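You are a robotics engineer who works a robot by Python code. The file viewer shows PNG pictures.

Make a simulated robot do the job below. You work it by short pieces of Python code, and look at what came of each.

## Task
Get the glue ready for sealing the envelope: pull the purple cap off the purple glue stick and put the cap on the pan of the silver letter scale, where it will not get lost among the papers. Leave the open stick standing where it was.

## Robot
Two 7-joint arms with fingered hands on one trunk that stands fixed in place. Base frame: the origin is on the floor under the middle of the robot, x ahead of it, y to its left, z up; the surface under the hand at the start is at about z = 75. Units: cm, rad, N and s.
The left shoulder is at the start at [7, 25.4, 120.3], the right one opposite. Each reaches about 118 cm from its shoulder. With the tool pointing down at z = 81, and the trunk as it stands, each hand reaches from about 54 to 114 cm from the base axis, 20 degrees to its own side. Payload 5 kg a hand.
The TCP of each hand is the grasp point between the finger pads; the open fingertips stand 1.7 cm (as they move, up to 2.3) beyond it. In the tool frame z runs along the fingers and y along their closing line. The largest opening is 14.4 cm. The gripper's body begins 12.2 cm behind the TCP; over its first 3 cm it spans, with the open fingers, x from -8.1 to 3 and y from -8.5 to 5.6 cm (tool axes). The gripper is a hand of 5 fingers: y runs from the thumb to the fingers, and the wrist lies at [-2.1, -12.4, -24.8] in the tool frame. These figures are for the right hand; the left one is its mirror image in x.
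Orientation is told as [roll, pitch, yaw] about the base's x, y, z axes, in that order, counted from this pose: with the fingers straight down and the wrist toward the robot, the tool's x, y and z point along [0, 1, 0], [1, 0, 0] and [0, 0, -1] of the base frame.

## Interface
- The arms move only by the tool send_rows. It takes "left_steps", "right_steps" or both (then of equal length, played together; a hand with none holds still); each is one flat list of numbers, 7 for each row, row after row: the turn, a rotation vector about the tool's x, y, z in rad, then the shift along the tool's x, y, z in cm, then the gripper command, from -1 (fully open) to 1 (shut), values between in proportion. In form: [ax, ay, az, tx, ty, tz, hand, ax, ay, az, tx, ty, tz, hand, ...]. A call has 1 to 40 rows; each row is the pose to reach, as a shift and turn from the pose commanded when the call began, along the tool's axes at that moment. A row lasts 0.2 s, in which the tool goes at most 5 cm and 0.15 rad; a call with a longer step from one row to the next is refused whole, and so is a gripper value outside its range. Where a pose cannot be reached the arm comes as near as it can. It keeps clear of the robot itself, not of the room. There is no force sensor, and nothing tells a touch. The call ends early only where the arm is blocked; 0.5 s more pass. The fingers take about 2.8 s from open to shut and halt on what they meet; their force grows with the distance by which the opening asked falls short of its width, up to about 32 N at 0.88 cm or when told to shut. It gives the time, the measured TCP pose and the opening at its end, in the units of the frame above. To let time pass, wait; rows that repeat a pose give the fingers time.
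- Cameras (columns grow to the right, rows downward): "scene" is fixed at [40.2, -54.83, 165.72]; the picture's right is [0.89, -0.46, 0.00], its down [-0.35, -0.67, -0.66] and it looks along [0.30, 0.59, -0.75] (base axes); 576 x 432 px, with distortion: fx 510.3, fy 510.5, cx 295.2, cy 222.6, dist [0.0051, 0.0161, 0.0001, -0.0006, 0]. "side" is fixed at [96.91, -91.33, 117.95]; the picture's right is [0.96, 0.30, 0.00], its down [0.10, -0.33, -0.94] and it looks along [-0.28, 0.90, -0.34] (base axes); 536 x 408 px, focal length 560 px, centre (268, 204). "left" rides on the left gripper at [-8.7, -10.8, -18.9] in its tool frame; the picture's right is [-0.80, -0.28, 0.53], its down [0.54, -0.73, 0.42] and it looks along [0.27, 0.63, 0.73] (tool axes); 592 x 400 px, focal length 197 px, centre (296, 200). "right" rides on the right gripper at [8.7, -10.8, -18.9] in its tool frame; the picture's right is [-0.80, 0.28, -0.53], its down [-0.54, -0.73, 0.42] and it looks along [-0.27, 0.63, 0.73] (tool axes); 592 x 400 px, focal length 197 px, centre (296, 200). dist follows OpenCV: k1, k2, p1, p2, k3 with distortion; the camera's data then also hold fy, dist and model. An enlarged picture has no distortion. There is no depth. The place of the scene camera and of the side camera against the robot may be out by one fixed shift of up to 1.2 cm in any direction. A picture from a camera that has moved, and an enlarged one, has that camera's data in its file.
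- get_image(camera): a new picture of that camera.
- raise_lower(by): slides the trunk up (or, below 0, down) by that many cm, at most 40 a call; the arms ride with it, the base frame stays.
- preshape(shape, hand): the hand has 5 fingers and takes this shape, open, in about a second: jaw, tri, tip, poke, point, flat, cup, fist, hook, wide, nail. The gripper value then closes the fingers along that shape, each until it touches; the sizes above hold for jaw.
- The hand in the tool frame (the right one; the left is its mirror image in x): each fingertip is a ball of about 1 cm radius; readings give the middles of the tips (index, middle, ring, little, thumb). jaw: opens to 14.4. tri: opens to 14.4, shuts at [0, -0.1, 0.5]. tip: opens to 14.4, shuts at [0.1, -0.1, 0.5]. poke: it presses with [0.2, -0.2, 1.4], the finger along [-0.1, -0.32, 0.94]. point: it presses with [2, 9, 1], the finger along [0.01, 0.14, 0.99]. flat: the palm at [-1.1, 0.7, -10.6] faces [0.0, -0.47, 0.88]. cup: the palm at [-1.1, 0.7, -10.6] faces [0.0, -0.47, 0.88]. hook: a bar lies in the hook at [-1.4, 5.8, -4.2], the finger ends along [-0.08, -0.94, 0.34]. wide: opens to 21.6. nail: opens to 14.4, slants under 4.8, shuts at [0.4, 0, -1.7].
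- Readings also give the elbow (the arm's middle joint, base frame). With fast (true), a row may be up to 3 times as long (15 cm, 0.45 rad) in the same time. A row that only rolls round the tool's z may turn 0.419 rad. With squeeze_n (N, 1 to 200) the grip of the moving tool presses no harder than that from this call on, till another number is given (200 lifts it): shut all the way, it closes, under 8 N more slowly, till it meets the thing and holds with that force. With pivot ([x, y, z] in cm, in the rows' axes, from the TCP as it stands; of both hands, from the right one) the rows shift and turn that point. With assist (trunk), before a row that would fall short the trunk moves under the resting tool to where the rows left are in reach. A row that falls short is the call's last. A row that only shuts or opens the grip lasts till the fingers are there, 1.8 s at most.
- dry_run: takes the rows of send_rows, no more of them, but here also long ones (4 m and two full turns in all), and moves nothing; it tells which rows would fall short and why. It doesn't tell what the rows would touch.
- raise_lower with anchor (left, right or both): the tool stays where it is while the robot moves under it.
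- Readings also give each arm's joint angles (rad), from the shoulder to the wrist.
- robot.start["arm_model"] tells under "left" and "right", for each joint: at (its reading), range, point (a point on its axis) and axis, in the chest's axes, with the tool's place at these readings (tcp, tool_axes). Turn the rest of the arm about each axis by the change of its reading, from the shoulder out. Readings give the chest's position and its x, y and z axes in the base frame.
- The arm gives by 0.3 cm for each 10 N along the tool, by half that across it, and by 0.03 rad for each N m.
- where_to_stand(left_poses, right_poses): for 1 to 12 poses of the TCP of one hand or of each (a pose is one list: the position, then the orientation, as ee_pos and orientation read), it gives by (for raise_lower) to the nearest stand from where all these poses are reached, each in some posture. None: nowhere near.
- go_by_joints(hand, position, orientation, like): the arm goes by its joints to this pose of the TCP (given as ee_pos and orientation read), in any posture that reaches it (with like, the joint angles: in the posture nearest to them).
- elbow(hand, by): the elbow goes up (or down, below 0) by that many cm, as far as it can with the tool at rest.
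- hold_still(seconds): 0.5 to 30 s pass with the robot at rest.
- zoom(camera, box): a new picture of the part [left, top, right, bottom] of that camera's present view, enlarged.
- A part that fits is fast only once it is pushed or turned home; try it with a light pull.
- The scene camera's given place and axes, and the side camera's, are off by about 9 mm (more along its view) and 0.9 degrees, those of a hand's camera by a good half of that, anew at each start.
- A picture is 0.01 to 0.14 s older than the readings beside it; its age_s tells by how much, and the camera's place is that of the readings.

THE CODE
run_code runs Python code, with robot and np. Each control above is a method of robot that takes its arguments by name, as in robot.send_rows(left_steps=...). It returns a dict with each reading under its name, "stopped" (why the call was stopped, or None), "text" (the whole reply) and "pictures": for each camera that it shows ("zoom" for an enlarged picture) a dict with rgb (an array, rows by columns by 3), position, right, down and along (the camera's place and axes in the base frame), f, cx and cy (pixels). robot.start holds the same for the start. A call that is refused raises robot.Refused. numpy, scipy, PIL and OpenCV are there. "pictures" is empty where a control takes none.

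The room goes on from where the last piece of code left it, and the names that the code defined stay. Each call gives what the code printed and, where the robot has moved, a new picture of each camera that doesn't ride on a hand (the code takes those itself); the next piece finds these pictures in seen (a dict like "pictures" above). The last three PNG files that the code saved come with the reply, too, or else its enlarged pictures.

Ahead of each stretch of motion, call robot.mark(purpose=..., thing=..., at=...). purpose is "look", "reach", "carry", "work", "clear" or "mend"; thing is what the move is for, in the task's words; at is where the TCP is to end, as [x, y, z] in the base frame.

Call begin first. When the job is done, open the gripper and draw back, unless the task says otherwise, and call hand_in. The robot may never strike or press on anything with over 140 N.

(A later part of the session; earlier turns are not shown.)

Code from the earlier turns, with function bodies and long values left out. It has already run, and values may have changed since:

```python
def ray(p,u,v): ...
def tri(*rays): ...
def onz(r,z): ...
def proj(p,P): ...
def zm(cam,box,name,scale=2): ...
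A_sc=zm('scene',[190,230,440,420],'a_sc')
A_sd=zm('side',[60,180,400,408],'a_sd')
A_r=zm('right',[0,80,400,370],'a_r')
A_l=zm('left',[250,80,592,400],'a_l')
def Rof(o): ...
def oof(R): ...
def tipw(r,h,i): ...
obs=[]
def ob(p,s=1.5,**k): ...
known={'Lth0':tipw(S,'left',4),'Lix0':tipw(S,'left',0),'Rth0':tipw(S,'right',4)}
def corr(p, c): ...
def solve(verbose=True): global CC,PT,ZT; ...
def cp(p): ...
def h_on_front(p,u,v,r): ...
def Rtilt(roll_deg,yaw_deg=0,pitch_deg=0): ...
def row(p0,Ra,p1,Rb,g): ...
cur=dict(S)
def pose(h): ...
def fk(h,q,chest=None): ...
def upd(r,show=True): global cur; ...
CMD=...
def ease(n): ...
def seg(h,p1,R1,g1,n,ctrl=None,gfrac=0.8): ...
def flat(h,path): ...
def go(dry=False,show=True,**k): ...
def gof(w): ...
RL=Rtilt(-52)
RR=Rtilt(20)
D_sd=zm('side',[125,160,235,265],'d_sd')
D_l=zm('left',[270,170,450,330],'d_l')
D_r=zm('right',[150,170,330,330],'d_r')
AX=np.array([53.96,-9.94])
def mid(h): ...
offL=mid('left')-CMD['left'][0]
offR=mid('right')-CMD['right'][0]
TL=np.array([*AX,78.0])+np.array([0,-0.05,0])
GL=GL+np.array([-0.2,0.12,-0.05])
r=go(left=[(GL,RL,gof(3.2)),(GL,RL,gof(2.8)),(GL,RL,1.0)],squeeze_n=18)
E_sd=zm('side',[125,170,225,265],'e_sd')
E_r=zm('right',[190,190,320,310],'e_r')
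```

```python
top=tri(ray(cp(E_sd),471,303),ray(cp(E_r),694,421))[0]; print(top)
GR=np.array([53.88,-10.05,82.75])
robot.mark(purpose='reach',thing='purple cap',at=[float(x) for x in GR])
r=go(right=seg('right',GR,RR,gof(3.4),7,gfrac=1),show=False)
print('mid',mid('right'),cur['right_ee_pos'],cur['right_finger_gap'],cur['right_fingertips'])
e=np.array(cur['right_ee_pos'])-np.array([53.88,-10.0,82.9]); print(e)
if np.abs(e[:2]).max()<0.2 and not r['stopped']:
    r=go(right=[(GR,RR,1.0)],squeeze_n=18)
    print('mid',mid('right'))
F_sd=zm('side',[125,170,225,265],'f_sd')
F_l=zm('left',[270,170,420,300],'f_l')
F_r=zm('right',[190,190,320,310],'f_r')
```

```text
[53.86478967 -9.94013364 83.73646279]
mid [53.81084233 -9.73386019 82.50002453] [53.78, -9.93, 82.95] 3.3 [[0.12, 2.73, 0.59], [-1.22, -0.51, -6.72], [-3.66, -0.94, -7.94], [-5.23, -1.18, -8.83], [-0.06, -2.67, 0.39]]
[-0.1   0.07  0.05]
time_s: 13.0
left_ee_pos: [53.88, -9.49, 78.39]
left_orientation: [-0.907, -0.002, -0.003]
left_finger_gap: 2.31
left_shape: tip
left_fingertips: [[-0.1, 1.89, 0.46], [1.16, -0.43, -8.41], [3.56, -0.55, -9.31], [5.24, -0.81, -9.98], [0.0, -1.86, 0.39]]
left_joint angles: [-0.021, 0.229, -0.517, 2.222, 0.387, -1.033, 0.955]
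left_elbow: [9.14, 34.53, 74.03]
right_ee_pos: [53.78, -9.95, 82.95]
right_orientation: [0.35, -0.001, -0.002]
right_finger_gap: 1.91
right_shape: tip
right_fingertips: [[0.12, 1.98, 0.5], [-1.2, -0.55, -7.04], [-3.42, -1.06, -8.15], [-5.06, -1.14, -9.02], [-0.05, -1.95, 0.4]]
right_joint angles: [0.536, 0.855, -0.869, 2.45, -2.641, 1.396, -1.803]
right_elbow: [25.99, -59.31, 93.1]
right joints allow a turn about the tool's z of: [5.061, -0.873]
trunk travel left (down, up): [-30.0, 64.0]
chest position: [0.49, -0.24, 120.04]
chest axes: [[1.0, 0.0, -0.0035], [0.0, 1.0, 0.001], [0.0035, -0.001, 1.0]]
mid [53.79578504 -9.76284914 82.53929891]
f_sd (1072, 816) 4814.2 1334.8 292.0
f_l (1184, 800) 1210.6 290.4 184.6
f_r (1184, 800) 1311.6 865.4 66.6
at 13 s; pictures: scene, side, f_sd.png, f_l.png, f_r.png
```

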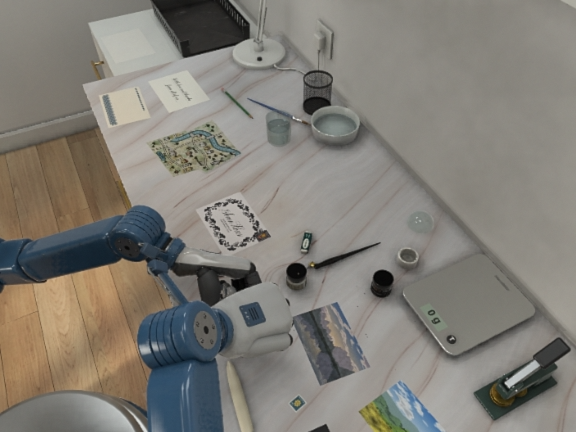

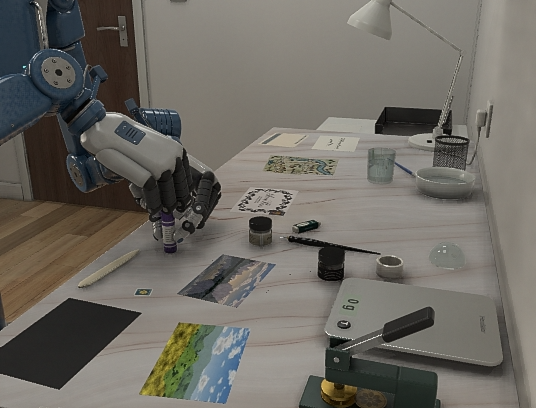

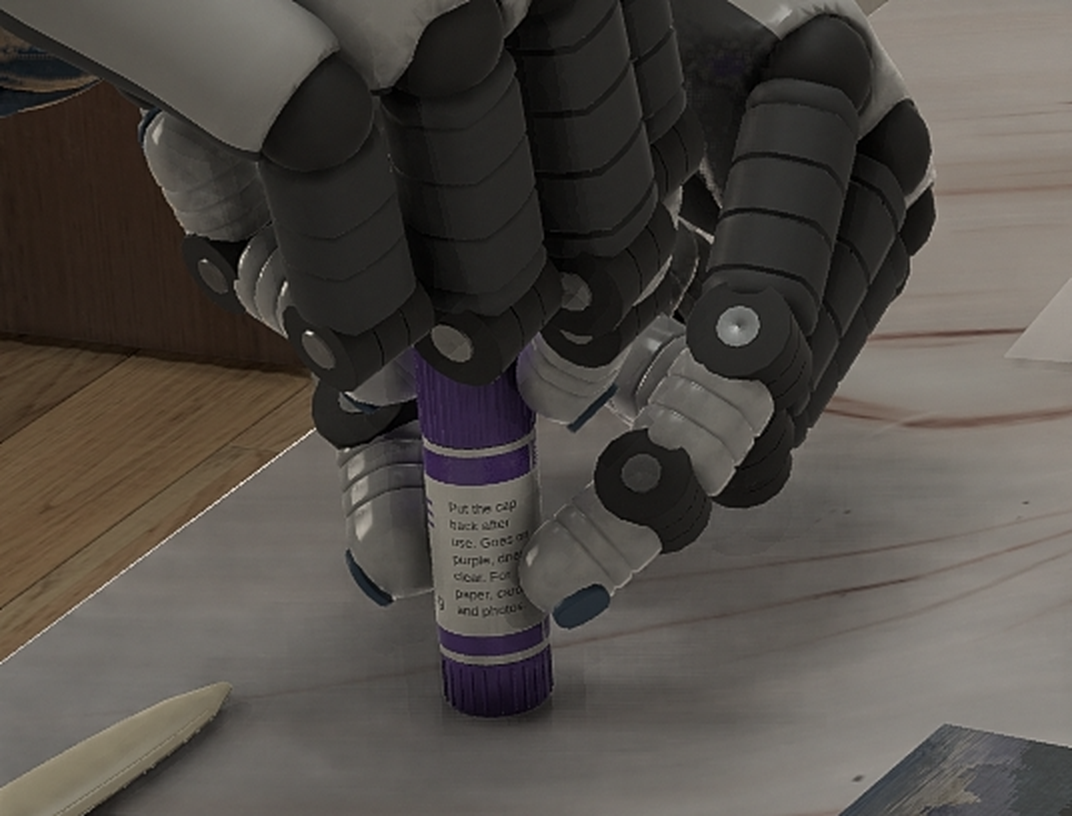

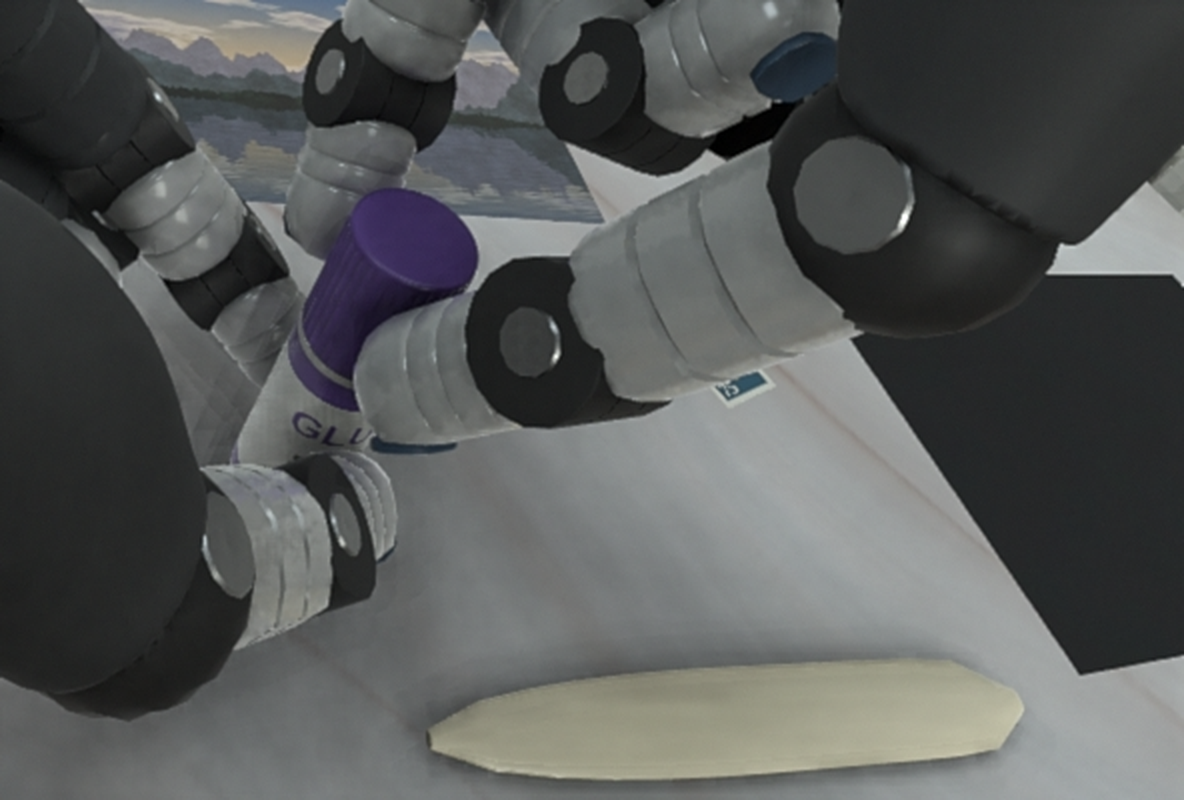

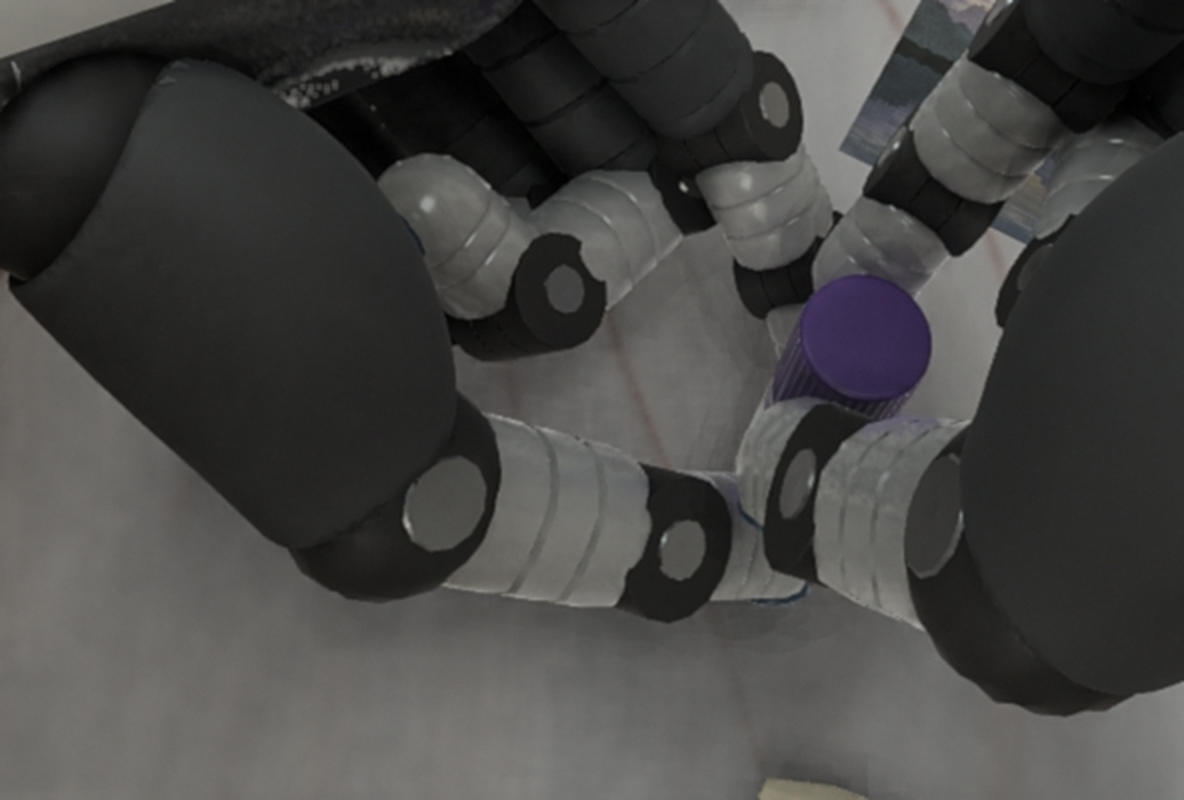

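```python
UP=GR+np.array([0,0,4.5])
go(dry=True,right=seg('right',UP,RR,1.0,8))
robot.mark(purpose='work',thing='purple cap',at=[float(x) for x in UP])
r=go(right=seg('right',GR+[0,0,2.0],RR,1.0,7))
G_sd=zm('side',[125,170,225,265],'g_sd')
G_l=zm('left',[270,170,420,300],'g_l')
G_r=zm('right',[190,190,320,310],'g_r')
```

```text
every row is in reach
right fingertips at the last pose, as now bent (base frame): [[55.7, -9.7, 86.9], [53.2, -13.5, 93.5], [52.8, -16.0, 93.8], [52.6, -17.8, 94.1], [51.9, -9.8, 87.0]]
time_s: 14.6
left_ee_pos: [53.88, -9.5, 78.37]
left_orientation: [-0.907, -0.002, -0.003]
left_finger_gap: 2.31
left_shape: tip
left_fingertips: [[-0.1, 1.89, 0.46], [1.16, -0.43, -8.41], [3.56, -0.55, -9.31], [5.24, -0.81, -9.98], [0.0, -1.86, 0.39]]
left_joint angles: [-0.021, 0.229, -0.517, 2.222, 0.387, -1.031, 0.955]
left_elbow: [9.14, 34.53, 74.03]
right_ee_pos: [53.82, -10.05, 84.8]
right_orientation: [0.35, -0.003, -0.002]
right_finger_gap: 1.83
right_shape: tip
right_fingertips: [[0.23, 1.9, 0.62], [-1.15, -0.46, -8.33], [-3.66, -0.7, -9.35], [-5.2, -0.88, -9.99], [-0.08, -1.8, 0.46]]
right_joint angles: [0.569, 0.852, -0.853, 2.468, -2.602, 1.433, -1.798]
right_elbow: [26.68, -58.69, 93.82]
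right joints allow a turn about the tool's z of: [5.061, -0.873]
trunk travel left (down, up): [-30.0, 64.0]
chest position: [0.48, -0.25, 120.04]
chest axes: [[1.0, 0.0, -0.0034], [0.0, 1.0, 0.001], [0.0034, -0.001, 1.0]]
g_sd (1072, 816) 4814.2 1334.8 292.0
g_l (1184, 800) 1210.6 290.4 184.6
g_r (1184, 800) 1311.6 865.4 66.6
at 15 s; pictures: scene, side, g_sd.png, g_l.png, g_r.png
```

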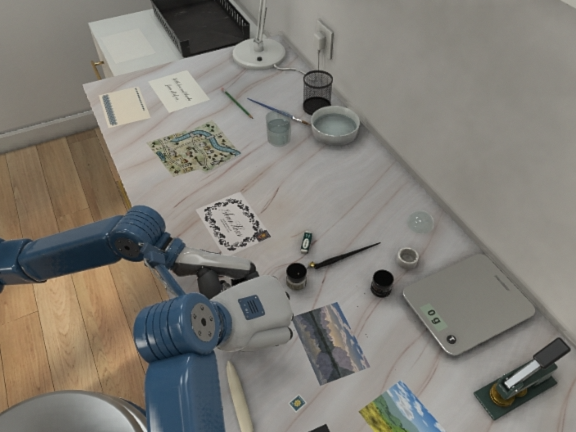

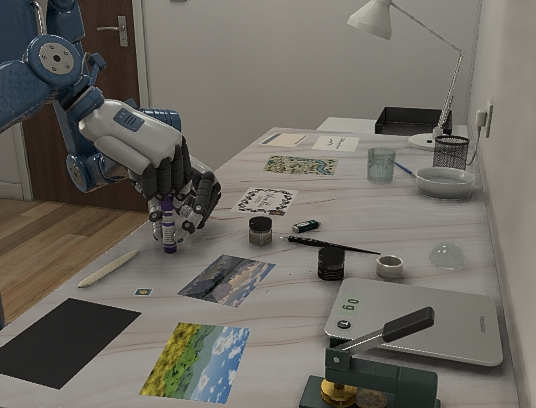

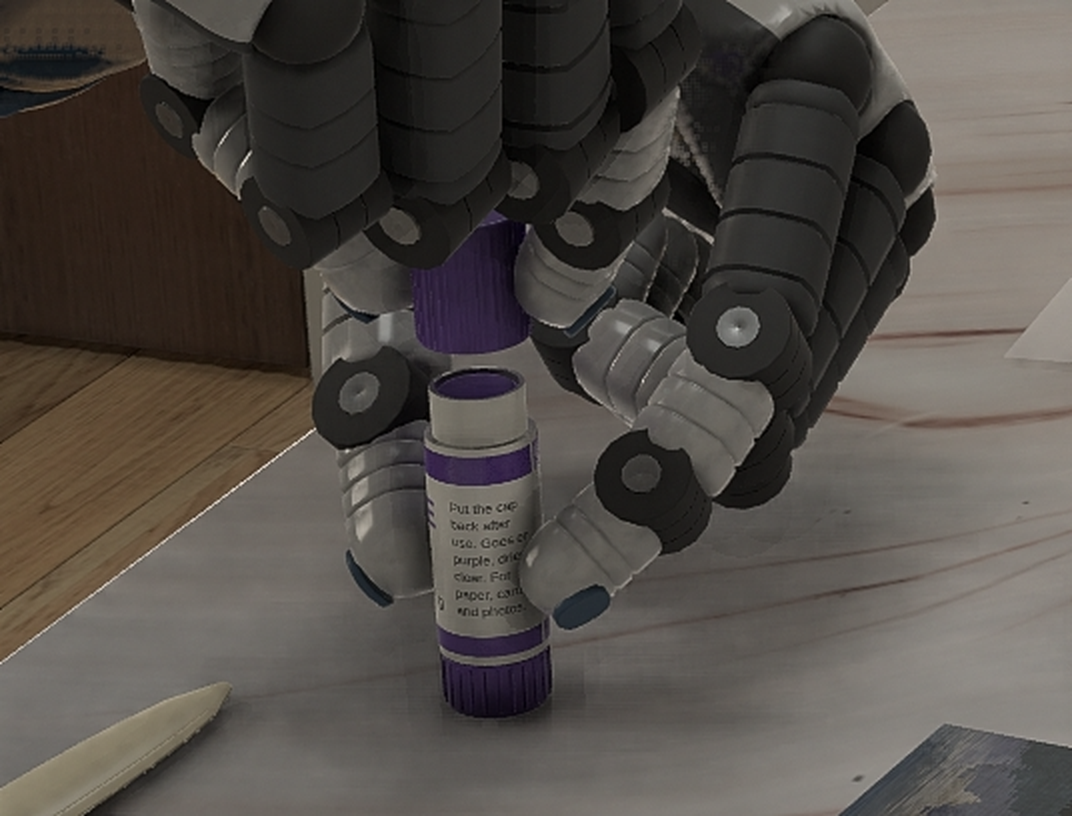

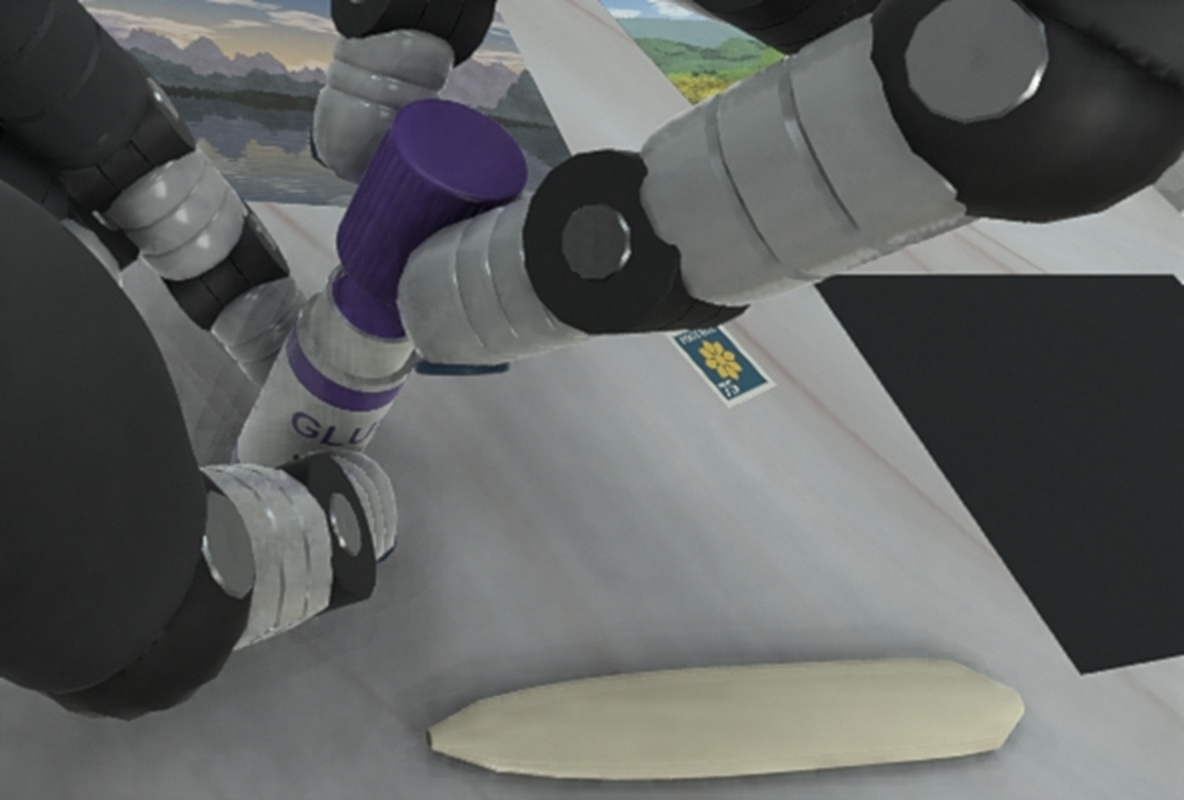

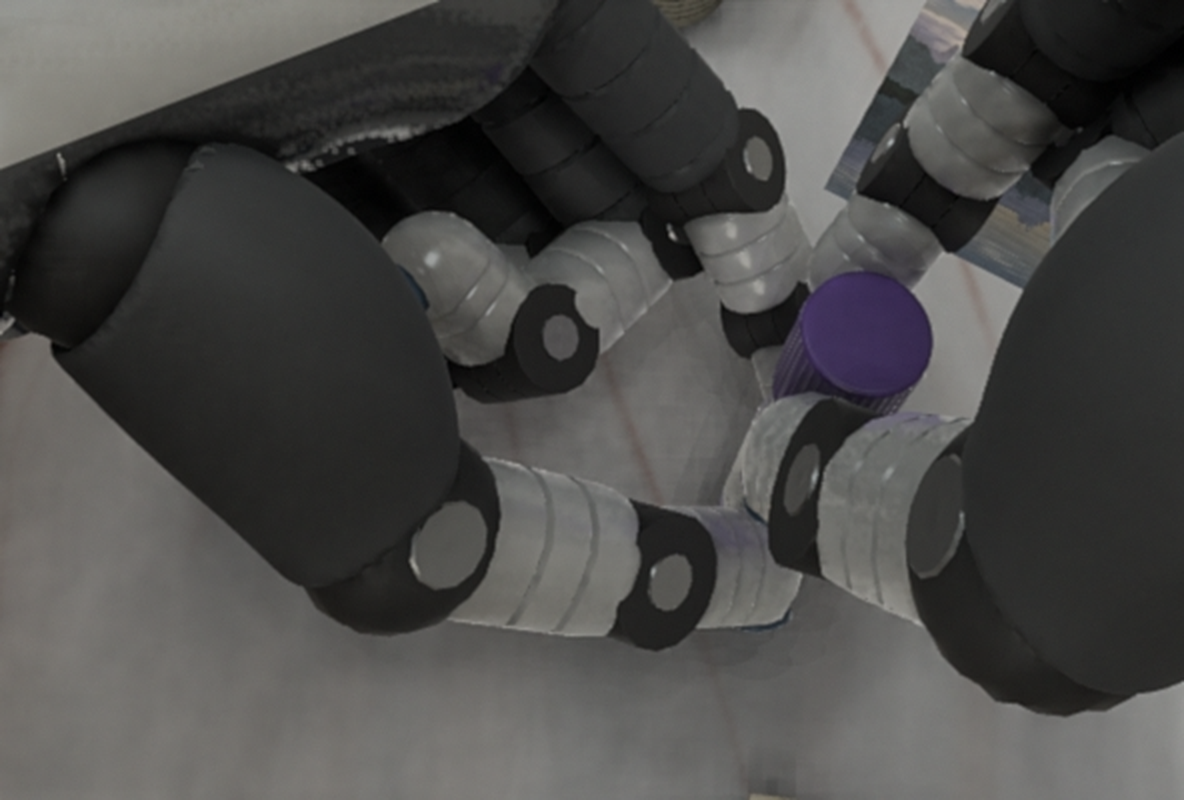

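```python
PL=np.array([96.8,-21.8,78.55])      # commanded TCP with the cap's rim on the pan
HOV=PL+[0,0,1.2]
p0=CMD['right'][0]
N=24
pr=seg('right',HOV,RR,1.0,N,ctrl=[p0+[1,-3,11],HOV+[-4,0,14]])
pl=[(GL,RL,gof(w)) for w in (2.6,3.4,4.2,4.8,5.0)]
BL=GL-12*RL[:,2]+[0,1,3]
n2=14
for i,s in enumerate(ease(n2)):
    c=GL-6*RL[:,2]
    pl.append(((1-s)**2*GL+2*s*(1-s)*c+s*s*BL,RL,gof(5.0)+(-1-gof(5.0))*min(1,(i+1)/(n2-1))))
pl+= [pl[-1]]*(N-len(pl))
print(np.round([p for p,_,_ in pr],1).tolist(), np.linalg.norm(np.diff([p for p,_,_ in pr],axis=0),axis=1).max())
d=go(dry=True,left=pl,right=pr)
if 'every row is in reach' in d['text']:
    robot.mark(purpose='carry',thing='purple cap',at=[float(x) for x in PL])
    r=go(left=pl,right=pr)
    H_sd=zm('side',[360,255,470,355],'h_sd')
    H_r=zm('right',[150,150,380,340],'h_r')
    H_st=zm('side',[125,190,215,265],'h_st')
```

```text
[[53.9, -10.1, 84.9], [54.0, -10.2, 85.3], [54.2, -10.4, 85.9], [54.6, -10.7, 86.8], [55.3, -11.1, 87.7], [56.5, -11.7, 88.7], [58.2, -12.4, 89.7], [60.4, -13.2, 90.6], [63.3, -14.0, 91.2], [66.6, -15.0, 91.7], [70.3, -16.0, 91.8], [74.2, -17.0, 91.6], [78.2, -18.0, 91.1], [82.0, -18.9, 90.3], [85.5, -19.7, 89.3], [88.5, -20.4, 88.0], [91.1, -20.9, 86.6], [93.1, -21.3, 85.1], [94.6, -21.5, 83.7], [95.6, -21.7, 82.4], [96.2, -21.8, 81.3], [96.6, -21.8, 80.5], [96.7, -21.8, 79.9], [96.8, -21.8, 79.8]] 4.106803241918341
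every row is in reach
left fingertips at the last pose, as now bent (base frame): [[55.7, 0.5, 88.5], [53.5, 8.3, 92.9], [53.3, 10.5, 91.6], [53.1, 12.0, 90.7], [52.0, 0.7, 88.5]]
right fingertips at the last pose, as now bent (base frame): [[98.7, -21.3, 79.4], [96.4, -25.7, 87.3], [96.1, -28.3, 87.4], [96.0, -30.0, 87.5], [95.0, -21.6, 79.5]]
time_s: 19.9
left_ee_pos: [53.94, 0.95, 88.76]
left_orientation: [-0.907, -0.002, -0.003]
left_finger_gap: 14.0
left_shape: tip
left_fingertips: [[-0.04, 7.73, 0.48], [1.21, -0.46, -6.69], [3.49, -1.04, -7.9], [5.16, -1.18, -8.83], [-0.07, -8.25, 0.27]]
left_joint angles: [0.054, 0.396, -0.314, 2.421, 0.646, -1.22, 1.023]
left_elbow: [12.71, 42.47, 76.84]
right_ee_pos: [96.79, -21.61, 79.95]
right_orientation: [0.349, -0.002, -0.001]
right_finger_gap: 1.96
right_shape: tip
right_fingertips: [[0.1, 1.93, 0.47], [-1.26, -0.28, -8.45], [-3.55, -0.62, -9.25], [-5.16, -0.78, -10.12], [0.23, -1.9, 0.39]]
right_joint angles: [0.977, 0.518, -0.815, 1.166, -2.192, 0.988, -2.628]
right_elbow: [43.25, -46.46, 98.91]
left joints allow a turn about the tool's z of: [4.014, -0.873]
right joints allow a turn about the tool's z of: [1.571, -0.175]
trunk travel left (down, up): [-30.0, 64.0]
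chest position: [0.74, -0.06, 120.24]
chest axes: [[1.0, 0.0, -0.0052], [0.0, 1.0, 0.0004], [0.0052, -0.0004, 1.0]]
h_sd (1072, 816) 4573.6 -663.6 -416.2
h_r (1184, 800) 828.4 722.6 210.6
h_st (1072, 816) 6098.0 1602.2 152.4
at 20 s; pictures: scene, side, h_sd.png, h_r.png, h_st.png
```

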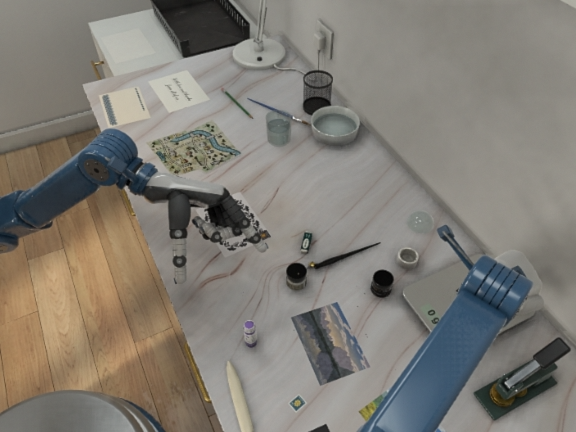

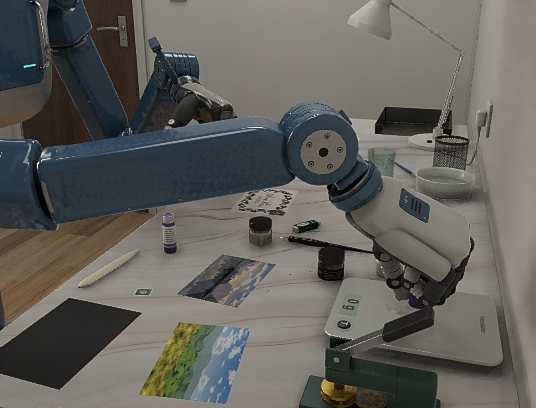

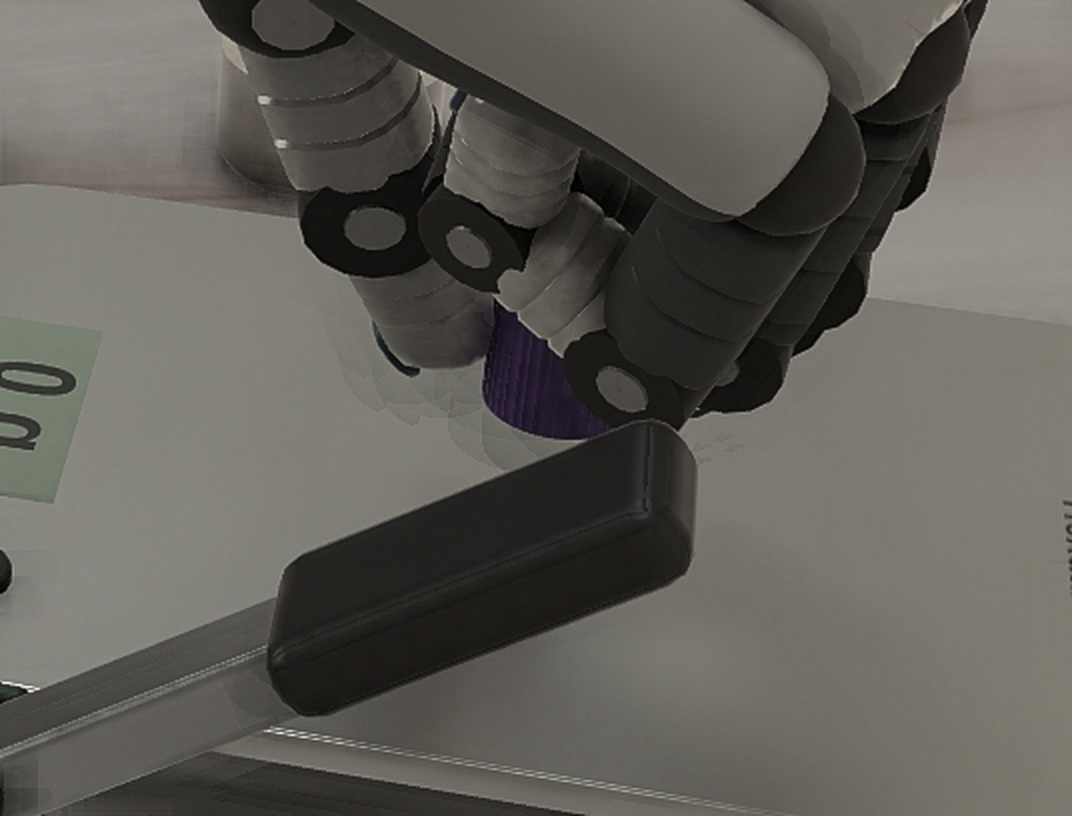

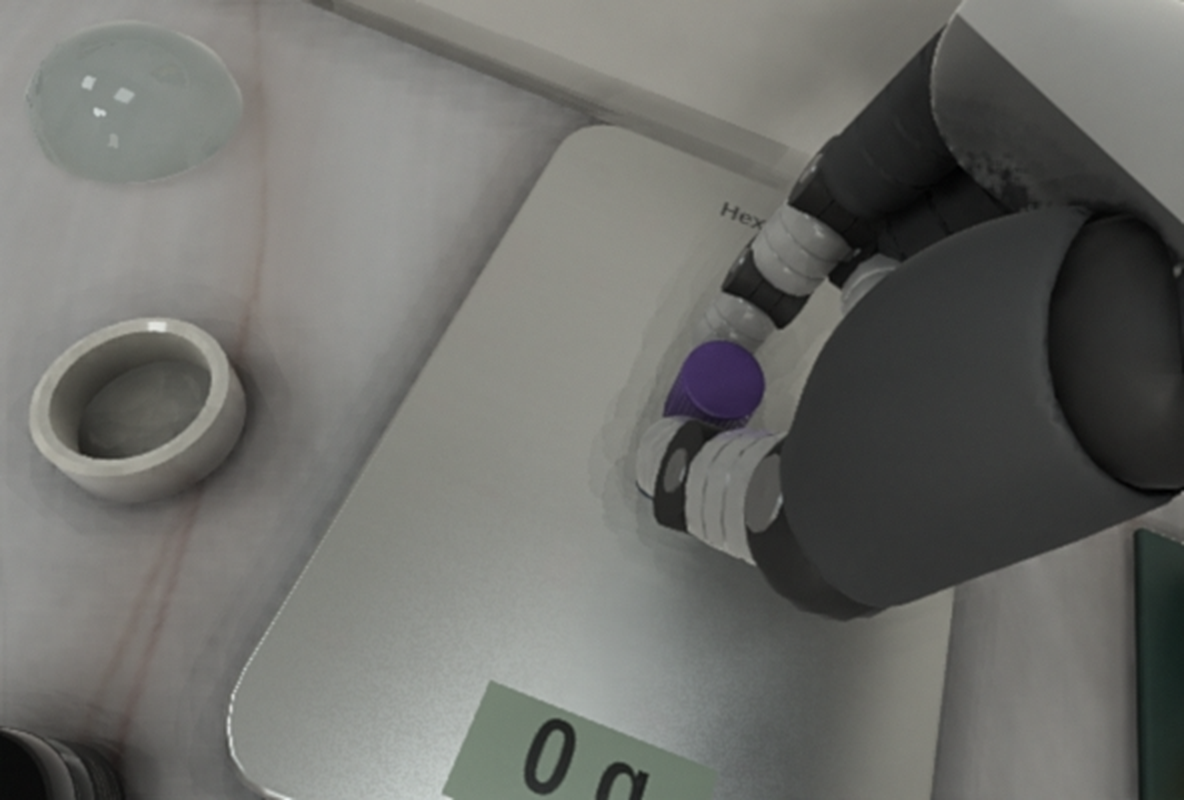

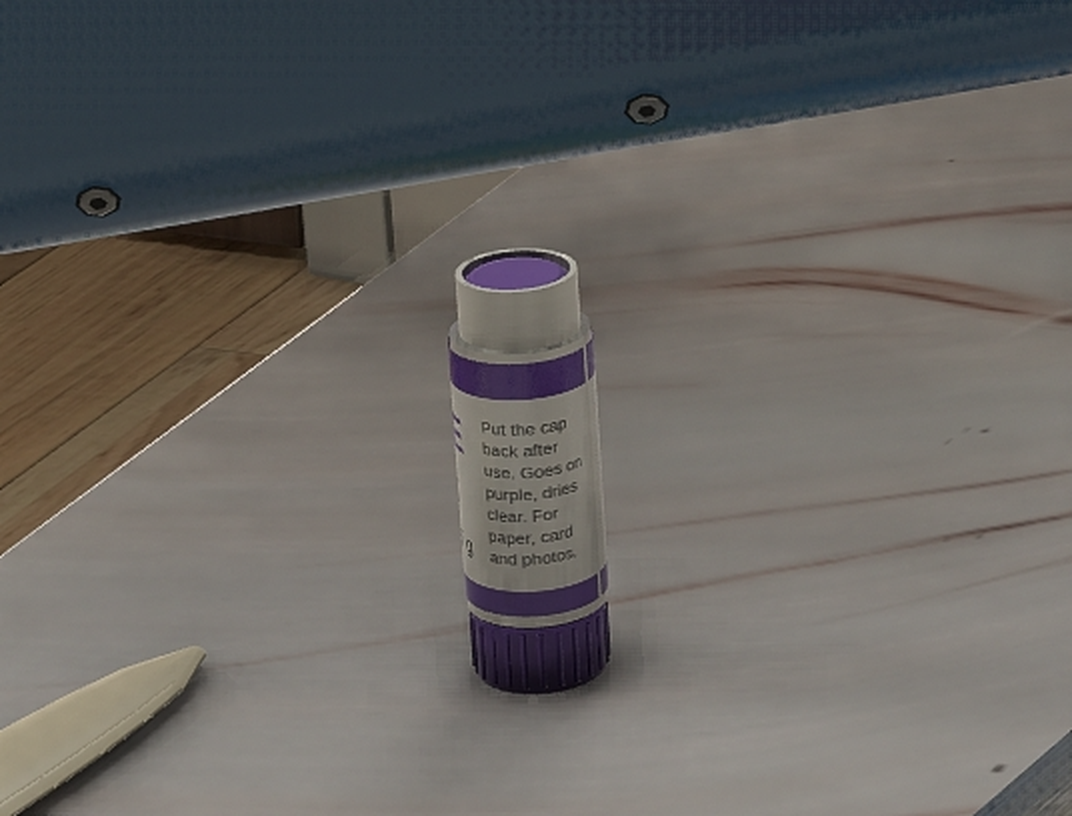

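```python
ax=np.array([96.85,-21.5,80]); b=h_on_front(cp(H_sd),560,438,1.17); print('cap rim',b)
print('pan',tri(ray(cp(A_sd),925,481),ray(cp(A_r),532,222),ray(cp(A_l),1014,208),ray(cp(A_sc),1109,378),ray(cp(H_r),550,757)))
dz=float(np.clip(b[2]-76.78,1.1,1.4)); print(dz)
PL=HOV-[0,0,dz+0.03]
r=go(right=seg('right',PL,RR,1.0,4))
I_sd=zm('side',[360,255,470,355],'i_sd')
I_r=zm('right',[190,190,340,340],'i_r')
print(h_on_front(cp(H_sd),560,438,1.17),proj(cp(I_sd),[96.85,-22.67,76.78]))
```

```text
cap rim [ 97.02031984 -22.65753667  78.17509226]
pan (array([ 88.1038842 , -20.9697882 ,  76.79246104]), [np.float64(0.021014356826682654), np.float64(0.07553467885177972), np.float64(0.021611819184374867), np.float64(0.009224530023326266), np.float64(0.10416987179660979)])
1.3950922564346087
time_s: 21.1
left_ee_pos: [53.92, 0.95, 88.77]
left_orientation: [-0.907, -0.002, -0.003]
left_finger_gap: 14.0
left_shape: tip
left_fingertips: [[-0.04, 7.73, 0.48], [1.21, -0.46, -6.69], [3.49, -1.04, -7.9], [5.16, -1.18, -8.83], [-0.07, -8.25, 0.27]]
left_joint angles: [0.054, 0.396, -0.314, 2.421, 0.646, -1.22, 1.023]
left_elbow: [12.71, 42.47, 76.84]
right_ee_pos: [96.87, -21.62, 78.55]
right_orientation: [0.351, -0.001, -0.001]
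right_finger_gap: 2.0
right_shape: tip
right_fingertips: [[0.1, 1.93, 0.47], [-1.26, -0.28, -8.45], [-3.55, -0.62, -9.25], [-5.16, -0.78, -10.12], [0.23, -1.9, 0.39]]
right_joint angles: [0.967, 0.513, -0.822, 1.15, -2.192, 0.967, -2.637]
right_elbow: [42.74, -46.34, 98.42]
right joints allow a turn about the tool's z of: [1.571, -0.175]
trunk travel left (down, up): [-30.0, 64.0]
chest position: [0.7, -0.06, 120.25]
chest axes: [[1.0, -0.0001, -0.0049], [0.0001, 1.0, 0.0004], [0.0049, -0.0004, 1.0]]
i_sd (1072, 816) 4573.6 -663.6 -416.2
i_r (1184, 800) 1049.2 757.4 53.4
[ 97.02031984 -22.65753667  78.17509226] [541.43252168 509.88956166]
at 21 s; pictures: scene, side, i_sd.png, i_r.png
```

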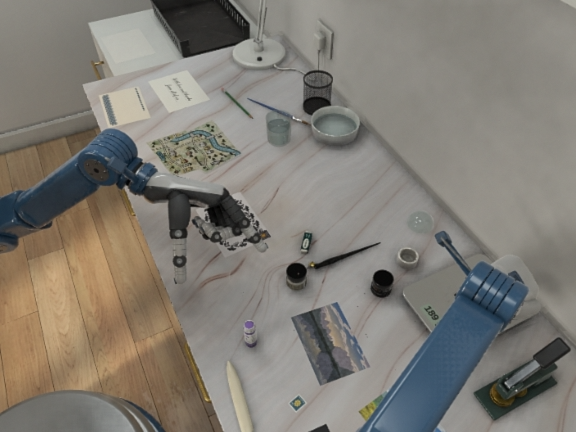

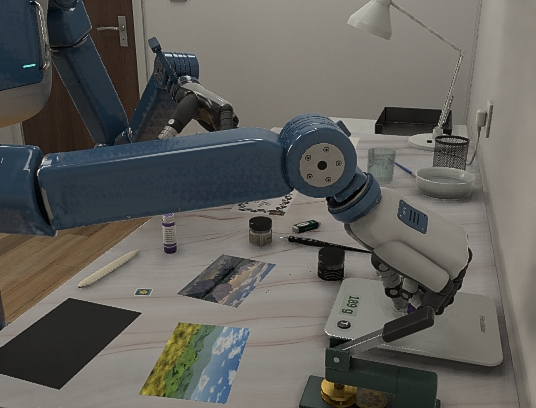

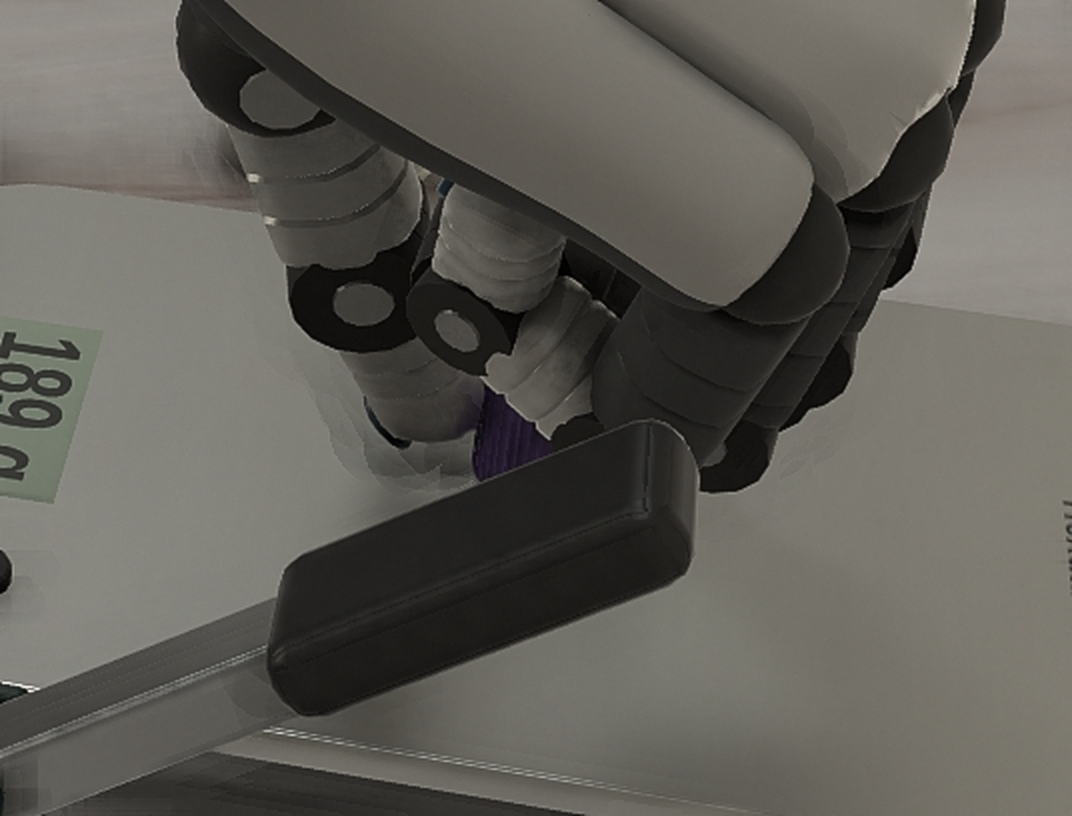

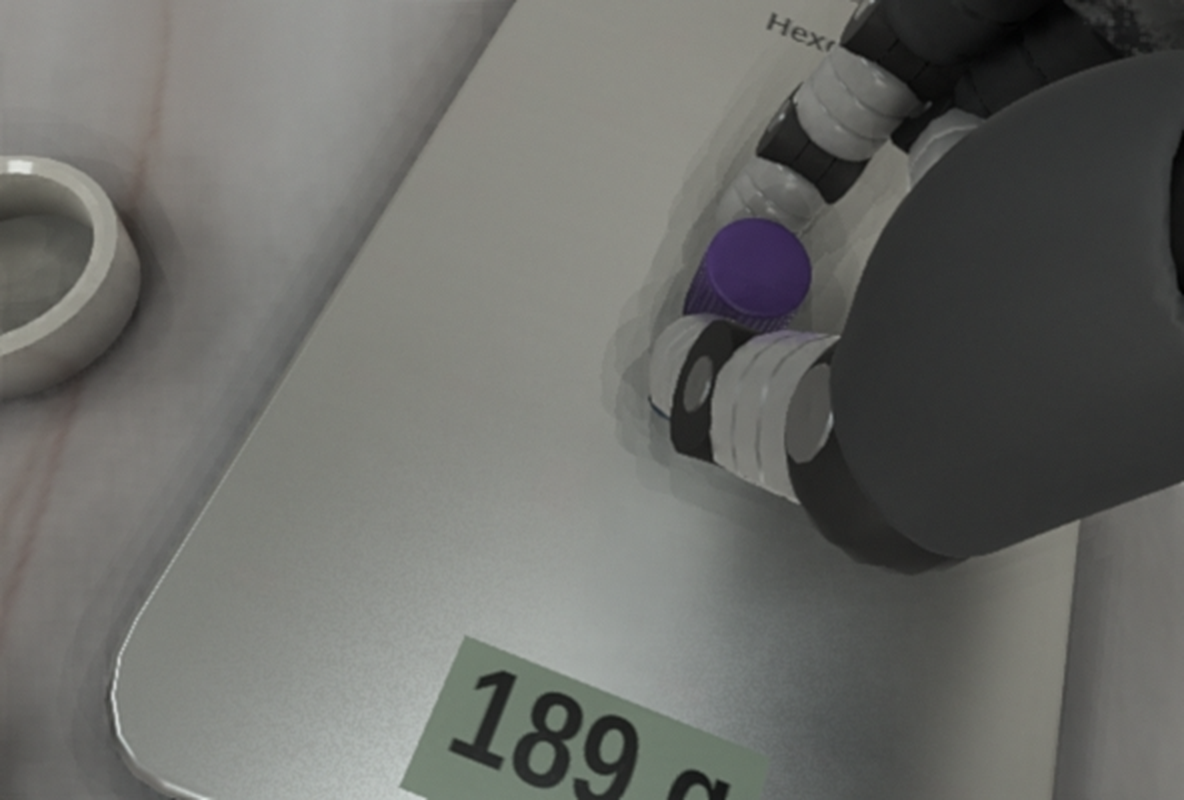

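```python
BR=np.array([84,-26,95.])
pr=[(PL,RR,gof(w)) for w in (2.4,3.2,4.0,4.6,5.0)]
n2=13
c=PL+[0,0,13]
for i,s in enumerate(ease(n2)):
    pr.append(((1-s)**2*PL+2*s*(1-s)*c+s*s*BR,RR,gof(5.0)+(-1-gof(5.0))*min(1,(i+1)/(n2-1))))
d=go(dry=True,right=pr)
if 'every row is in reach' in d['text']:
    robot.mark(purpose='clear',thing='purple cap',at=[float(x) for x in BR])
    r=go(right=pr)
    J_sd=zm('side',[325,265,505,375],'j_sd')
    J_r=zm('right',[150,100,380,280],'j_r')
    J_sc=zm('scene',[200,280,320,380],'j_sc')
    print(proj(cp(J_sc),[53.96,-9.94,75]),proj(cp(J_sc),[53.96,-9.94,82]))
```

```text
every row is in reach
right fingertips at the last pose, as now bent (base frame): [[85.8, -25.6, 94.7], [83.6, -29.9, 102.6], [83.3, -32.4, 102.7], [83.1, -34.3, 102.9], [82.0, -25.6, 94.8]]
time_s: 25.9
left_ee_pos: [53.89, 0.96, 88.73]
left_orientation: [-0.907, 0.0, -0.003]
left_finger_gap: 14.0
left_shape: tip
left_fingertips: [[-0.04, 7.73, 0.48], [1.21, -0.46, -6.69], [3.49, -1.04, -7.9], [5.16, -1.18, -8.83], [-0.07, -8.25, 0.27]]
left_joint angles: [0.051, 0.396, -0.314, 2.419, 0.648, -1.216, 1.019]
left_elbow: [12.45, 42.15, 76.86]
right_ee_pos: [83.87, -25.86, 95.14]
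right_orientation: [0.351, -0.001, -0.001]
right_finger_gap: 12.91
right_shape: tip
right_fingertips: [[-0.05, 8.0, 0.39], [-1.24, -0.49, -6.7], [-3.45, -1.03, -7.79], [-5.26, -1.2, -8.72], [-0.01, -8.19, 0.28]]
right_joint angles: [0.944, 0.798, -0.707, 1.695, -2.117, 1.258, -2.407]
right_elbow: [36.46, -57.21, 102.65]
right joints allow a turn about the tool's z of: [2.967, -0.349]
trunk travel left (down, up): [-30.0, 64.0]
chest position: [0.56, -0.03, 120.32]
chest axes: [[1.0, 0.0, -0.0047], [0.0, 1.0, 0.0009], [0.0047, -0.0009, 1.0]]
j_sd (1072, 816) 3338.0 -339.4 -282.8
j_r (1184, 800) 874.4 729.8 444.4
j_sc (1152, 870) 4446.4 882.0 -500.2
[502.40958121 545.31927991] [482.7642118  387.10408594]
at 30 s; pictures: scene, side, j_sd.png, j_r.png, j_sc.png
```

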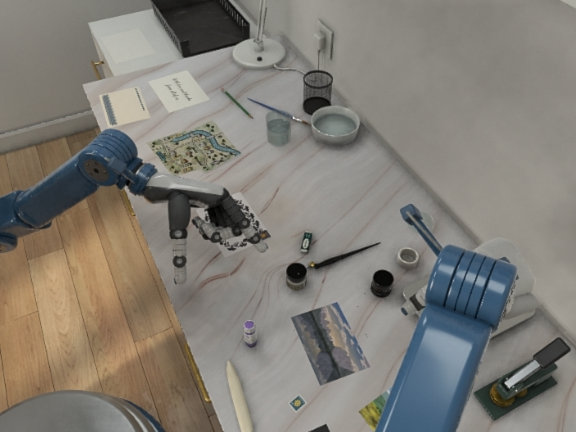

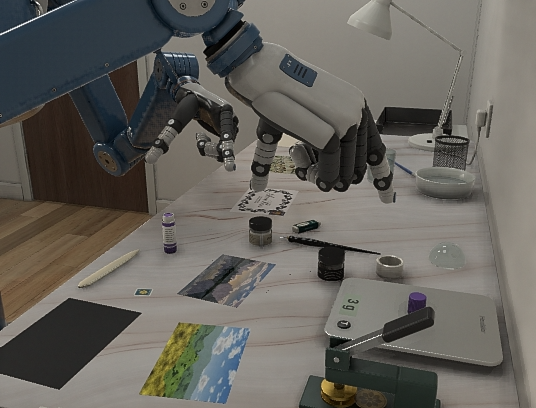

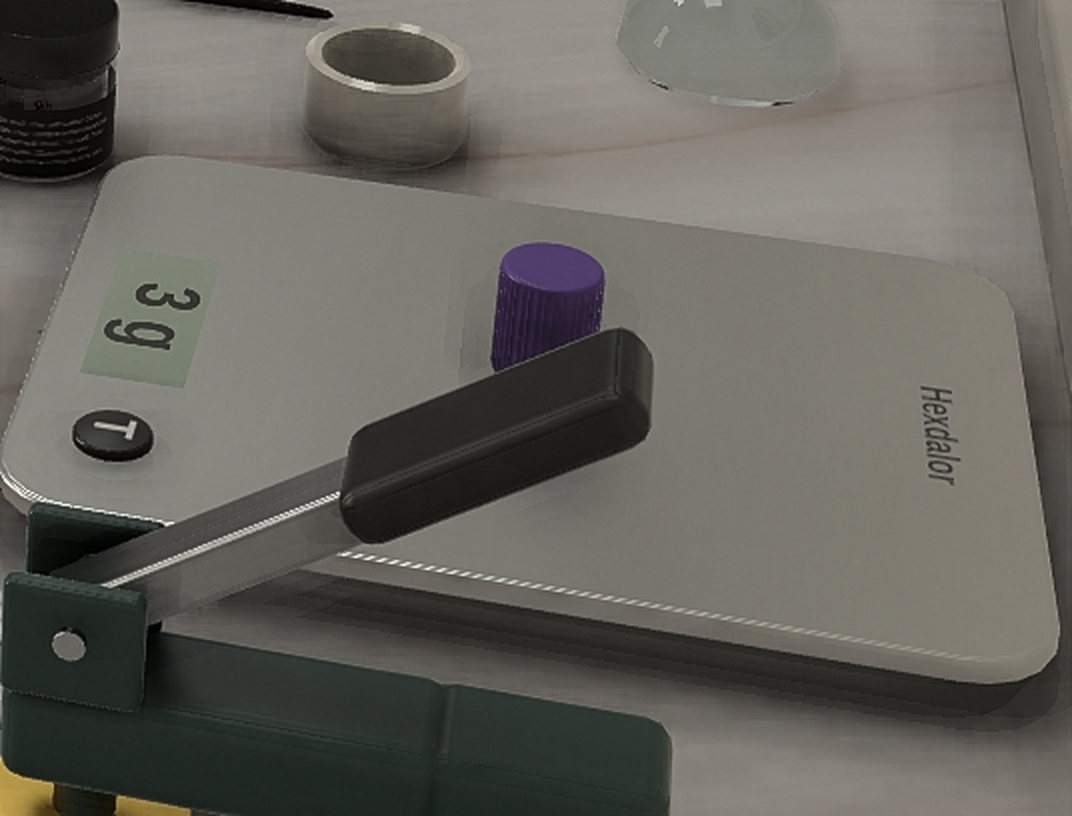

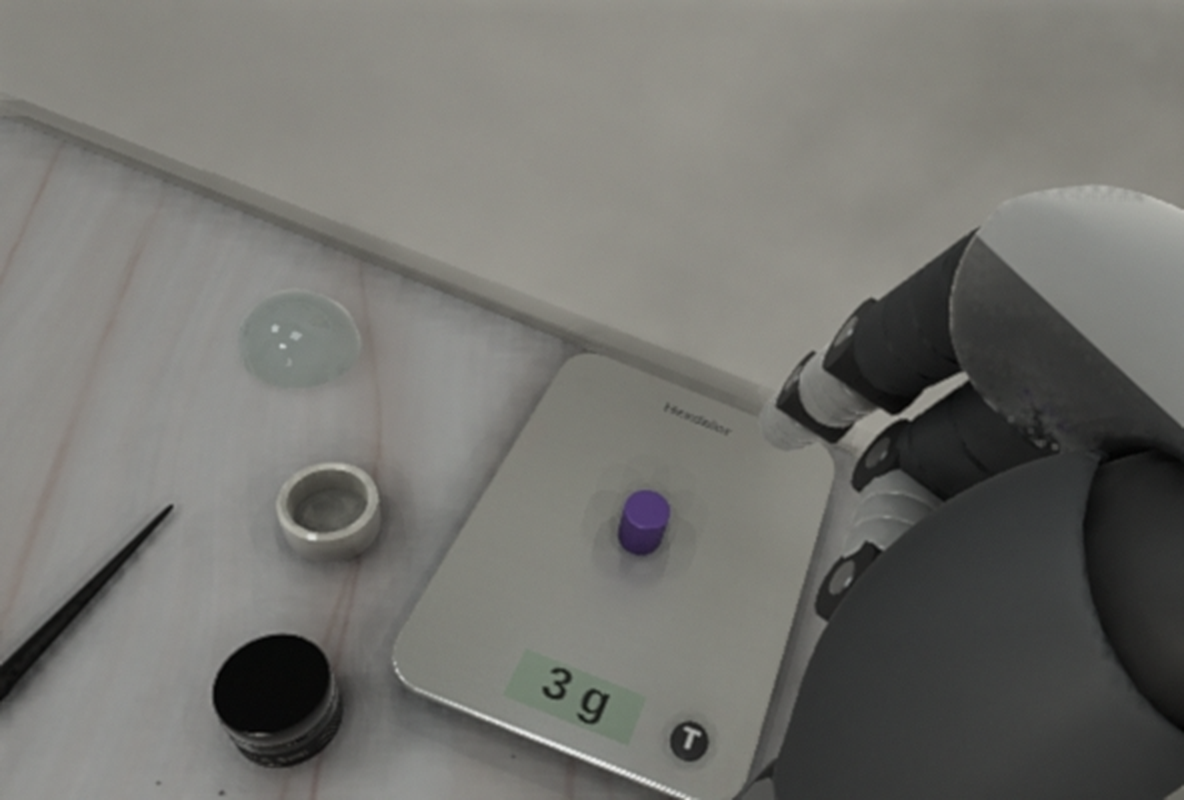

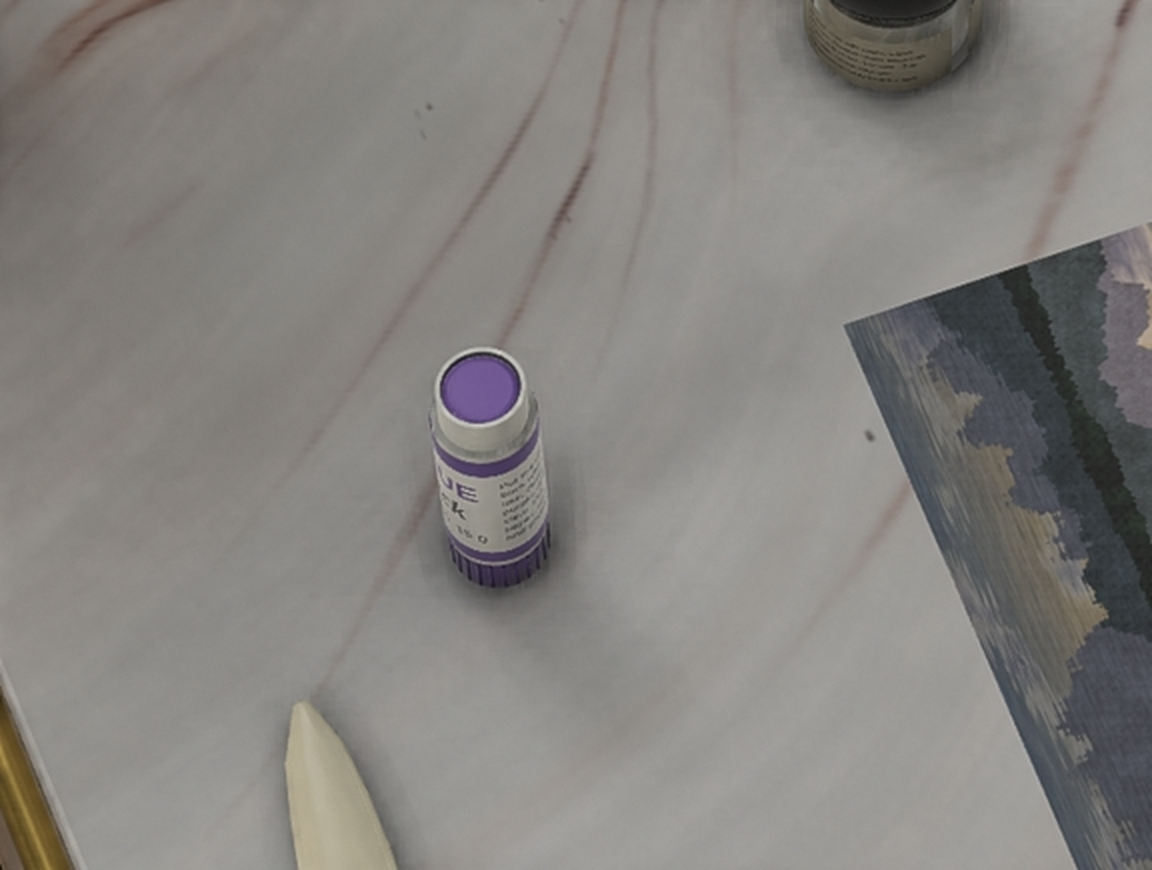

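Request:
hand_in()

```text
Handed in.
```

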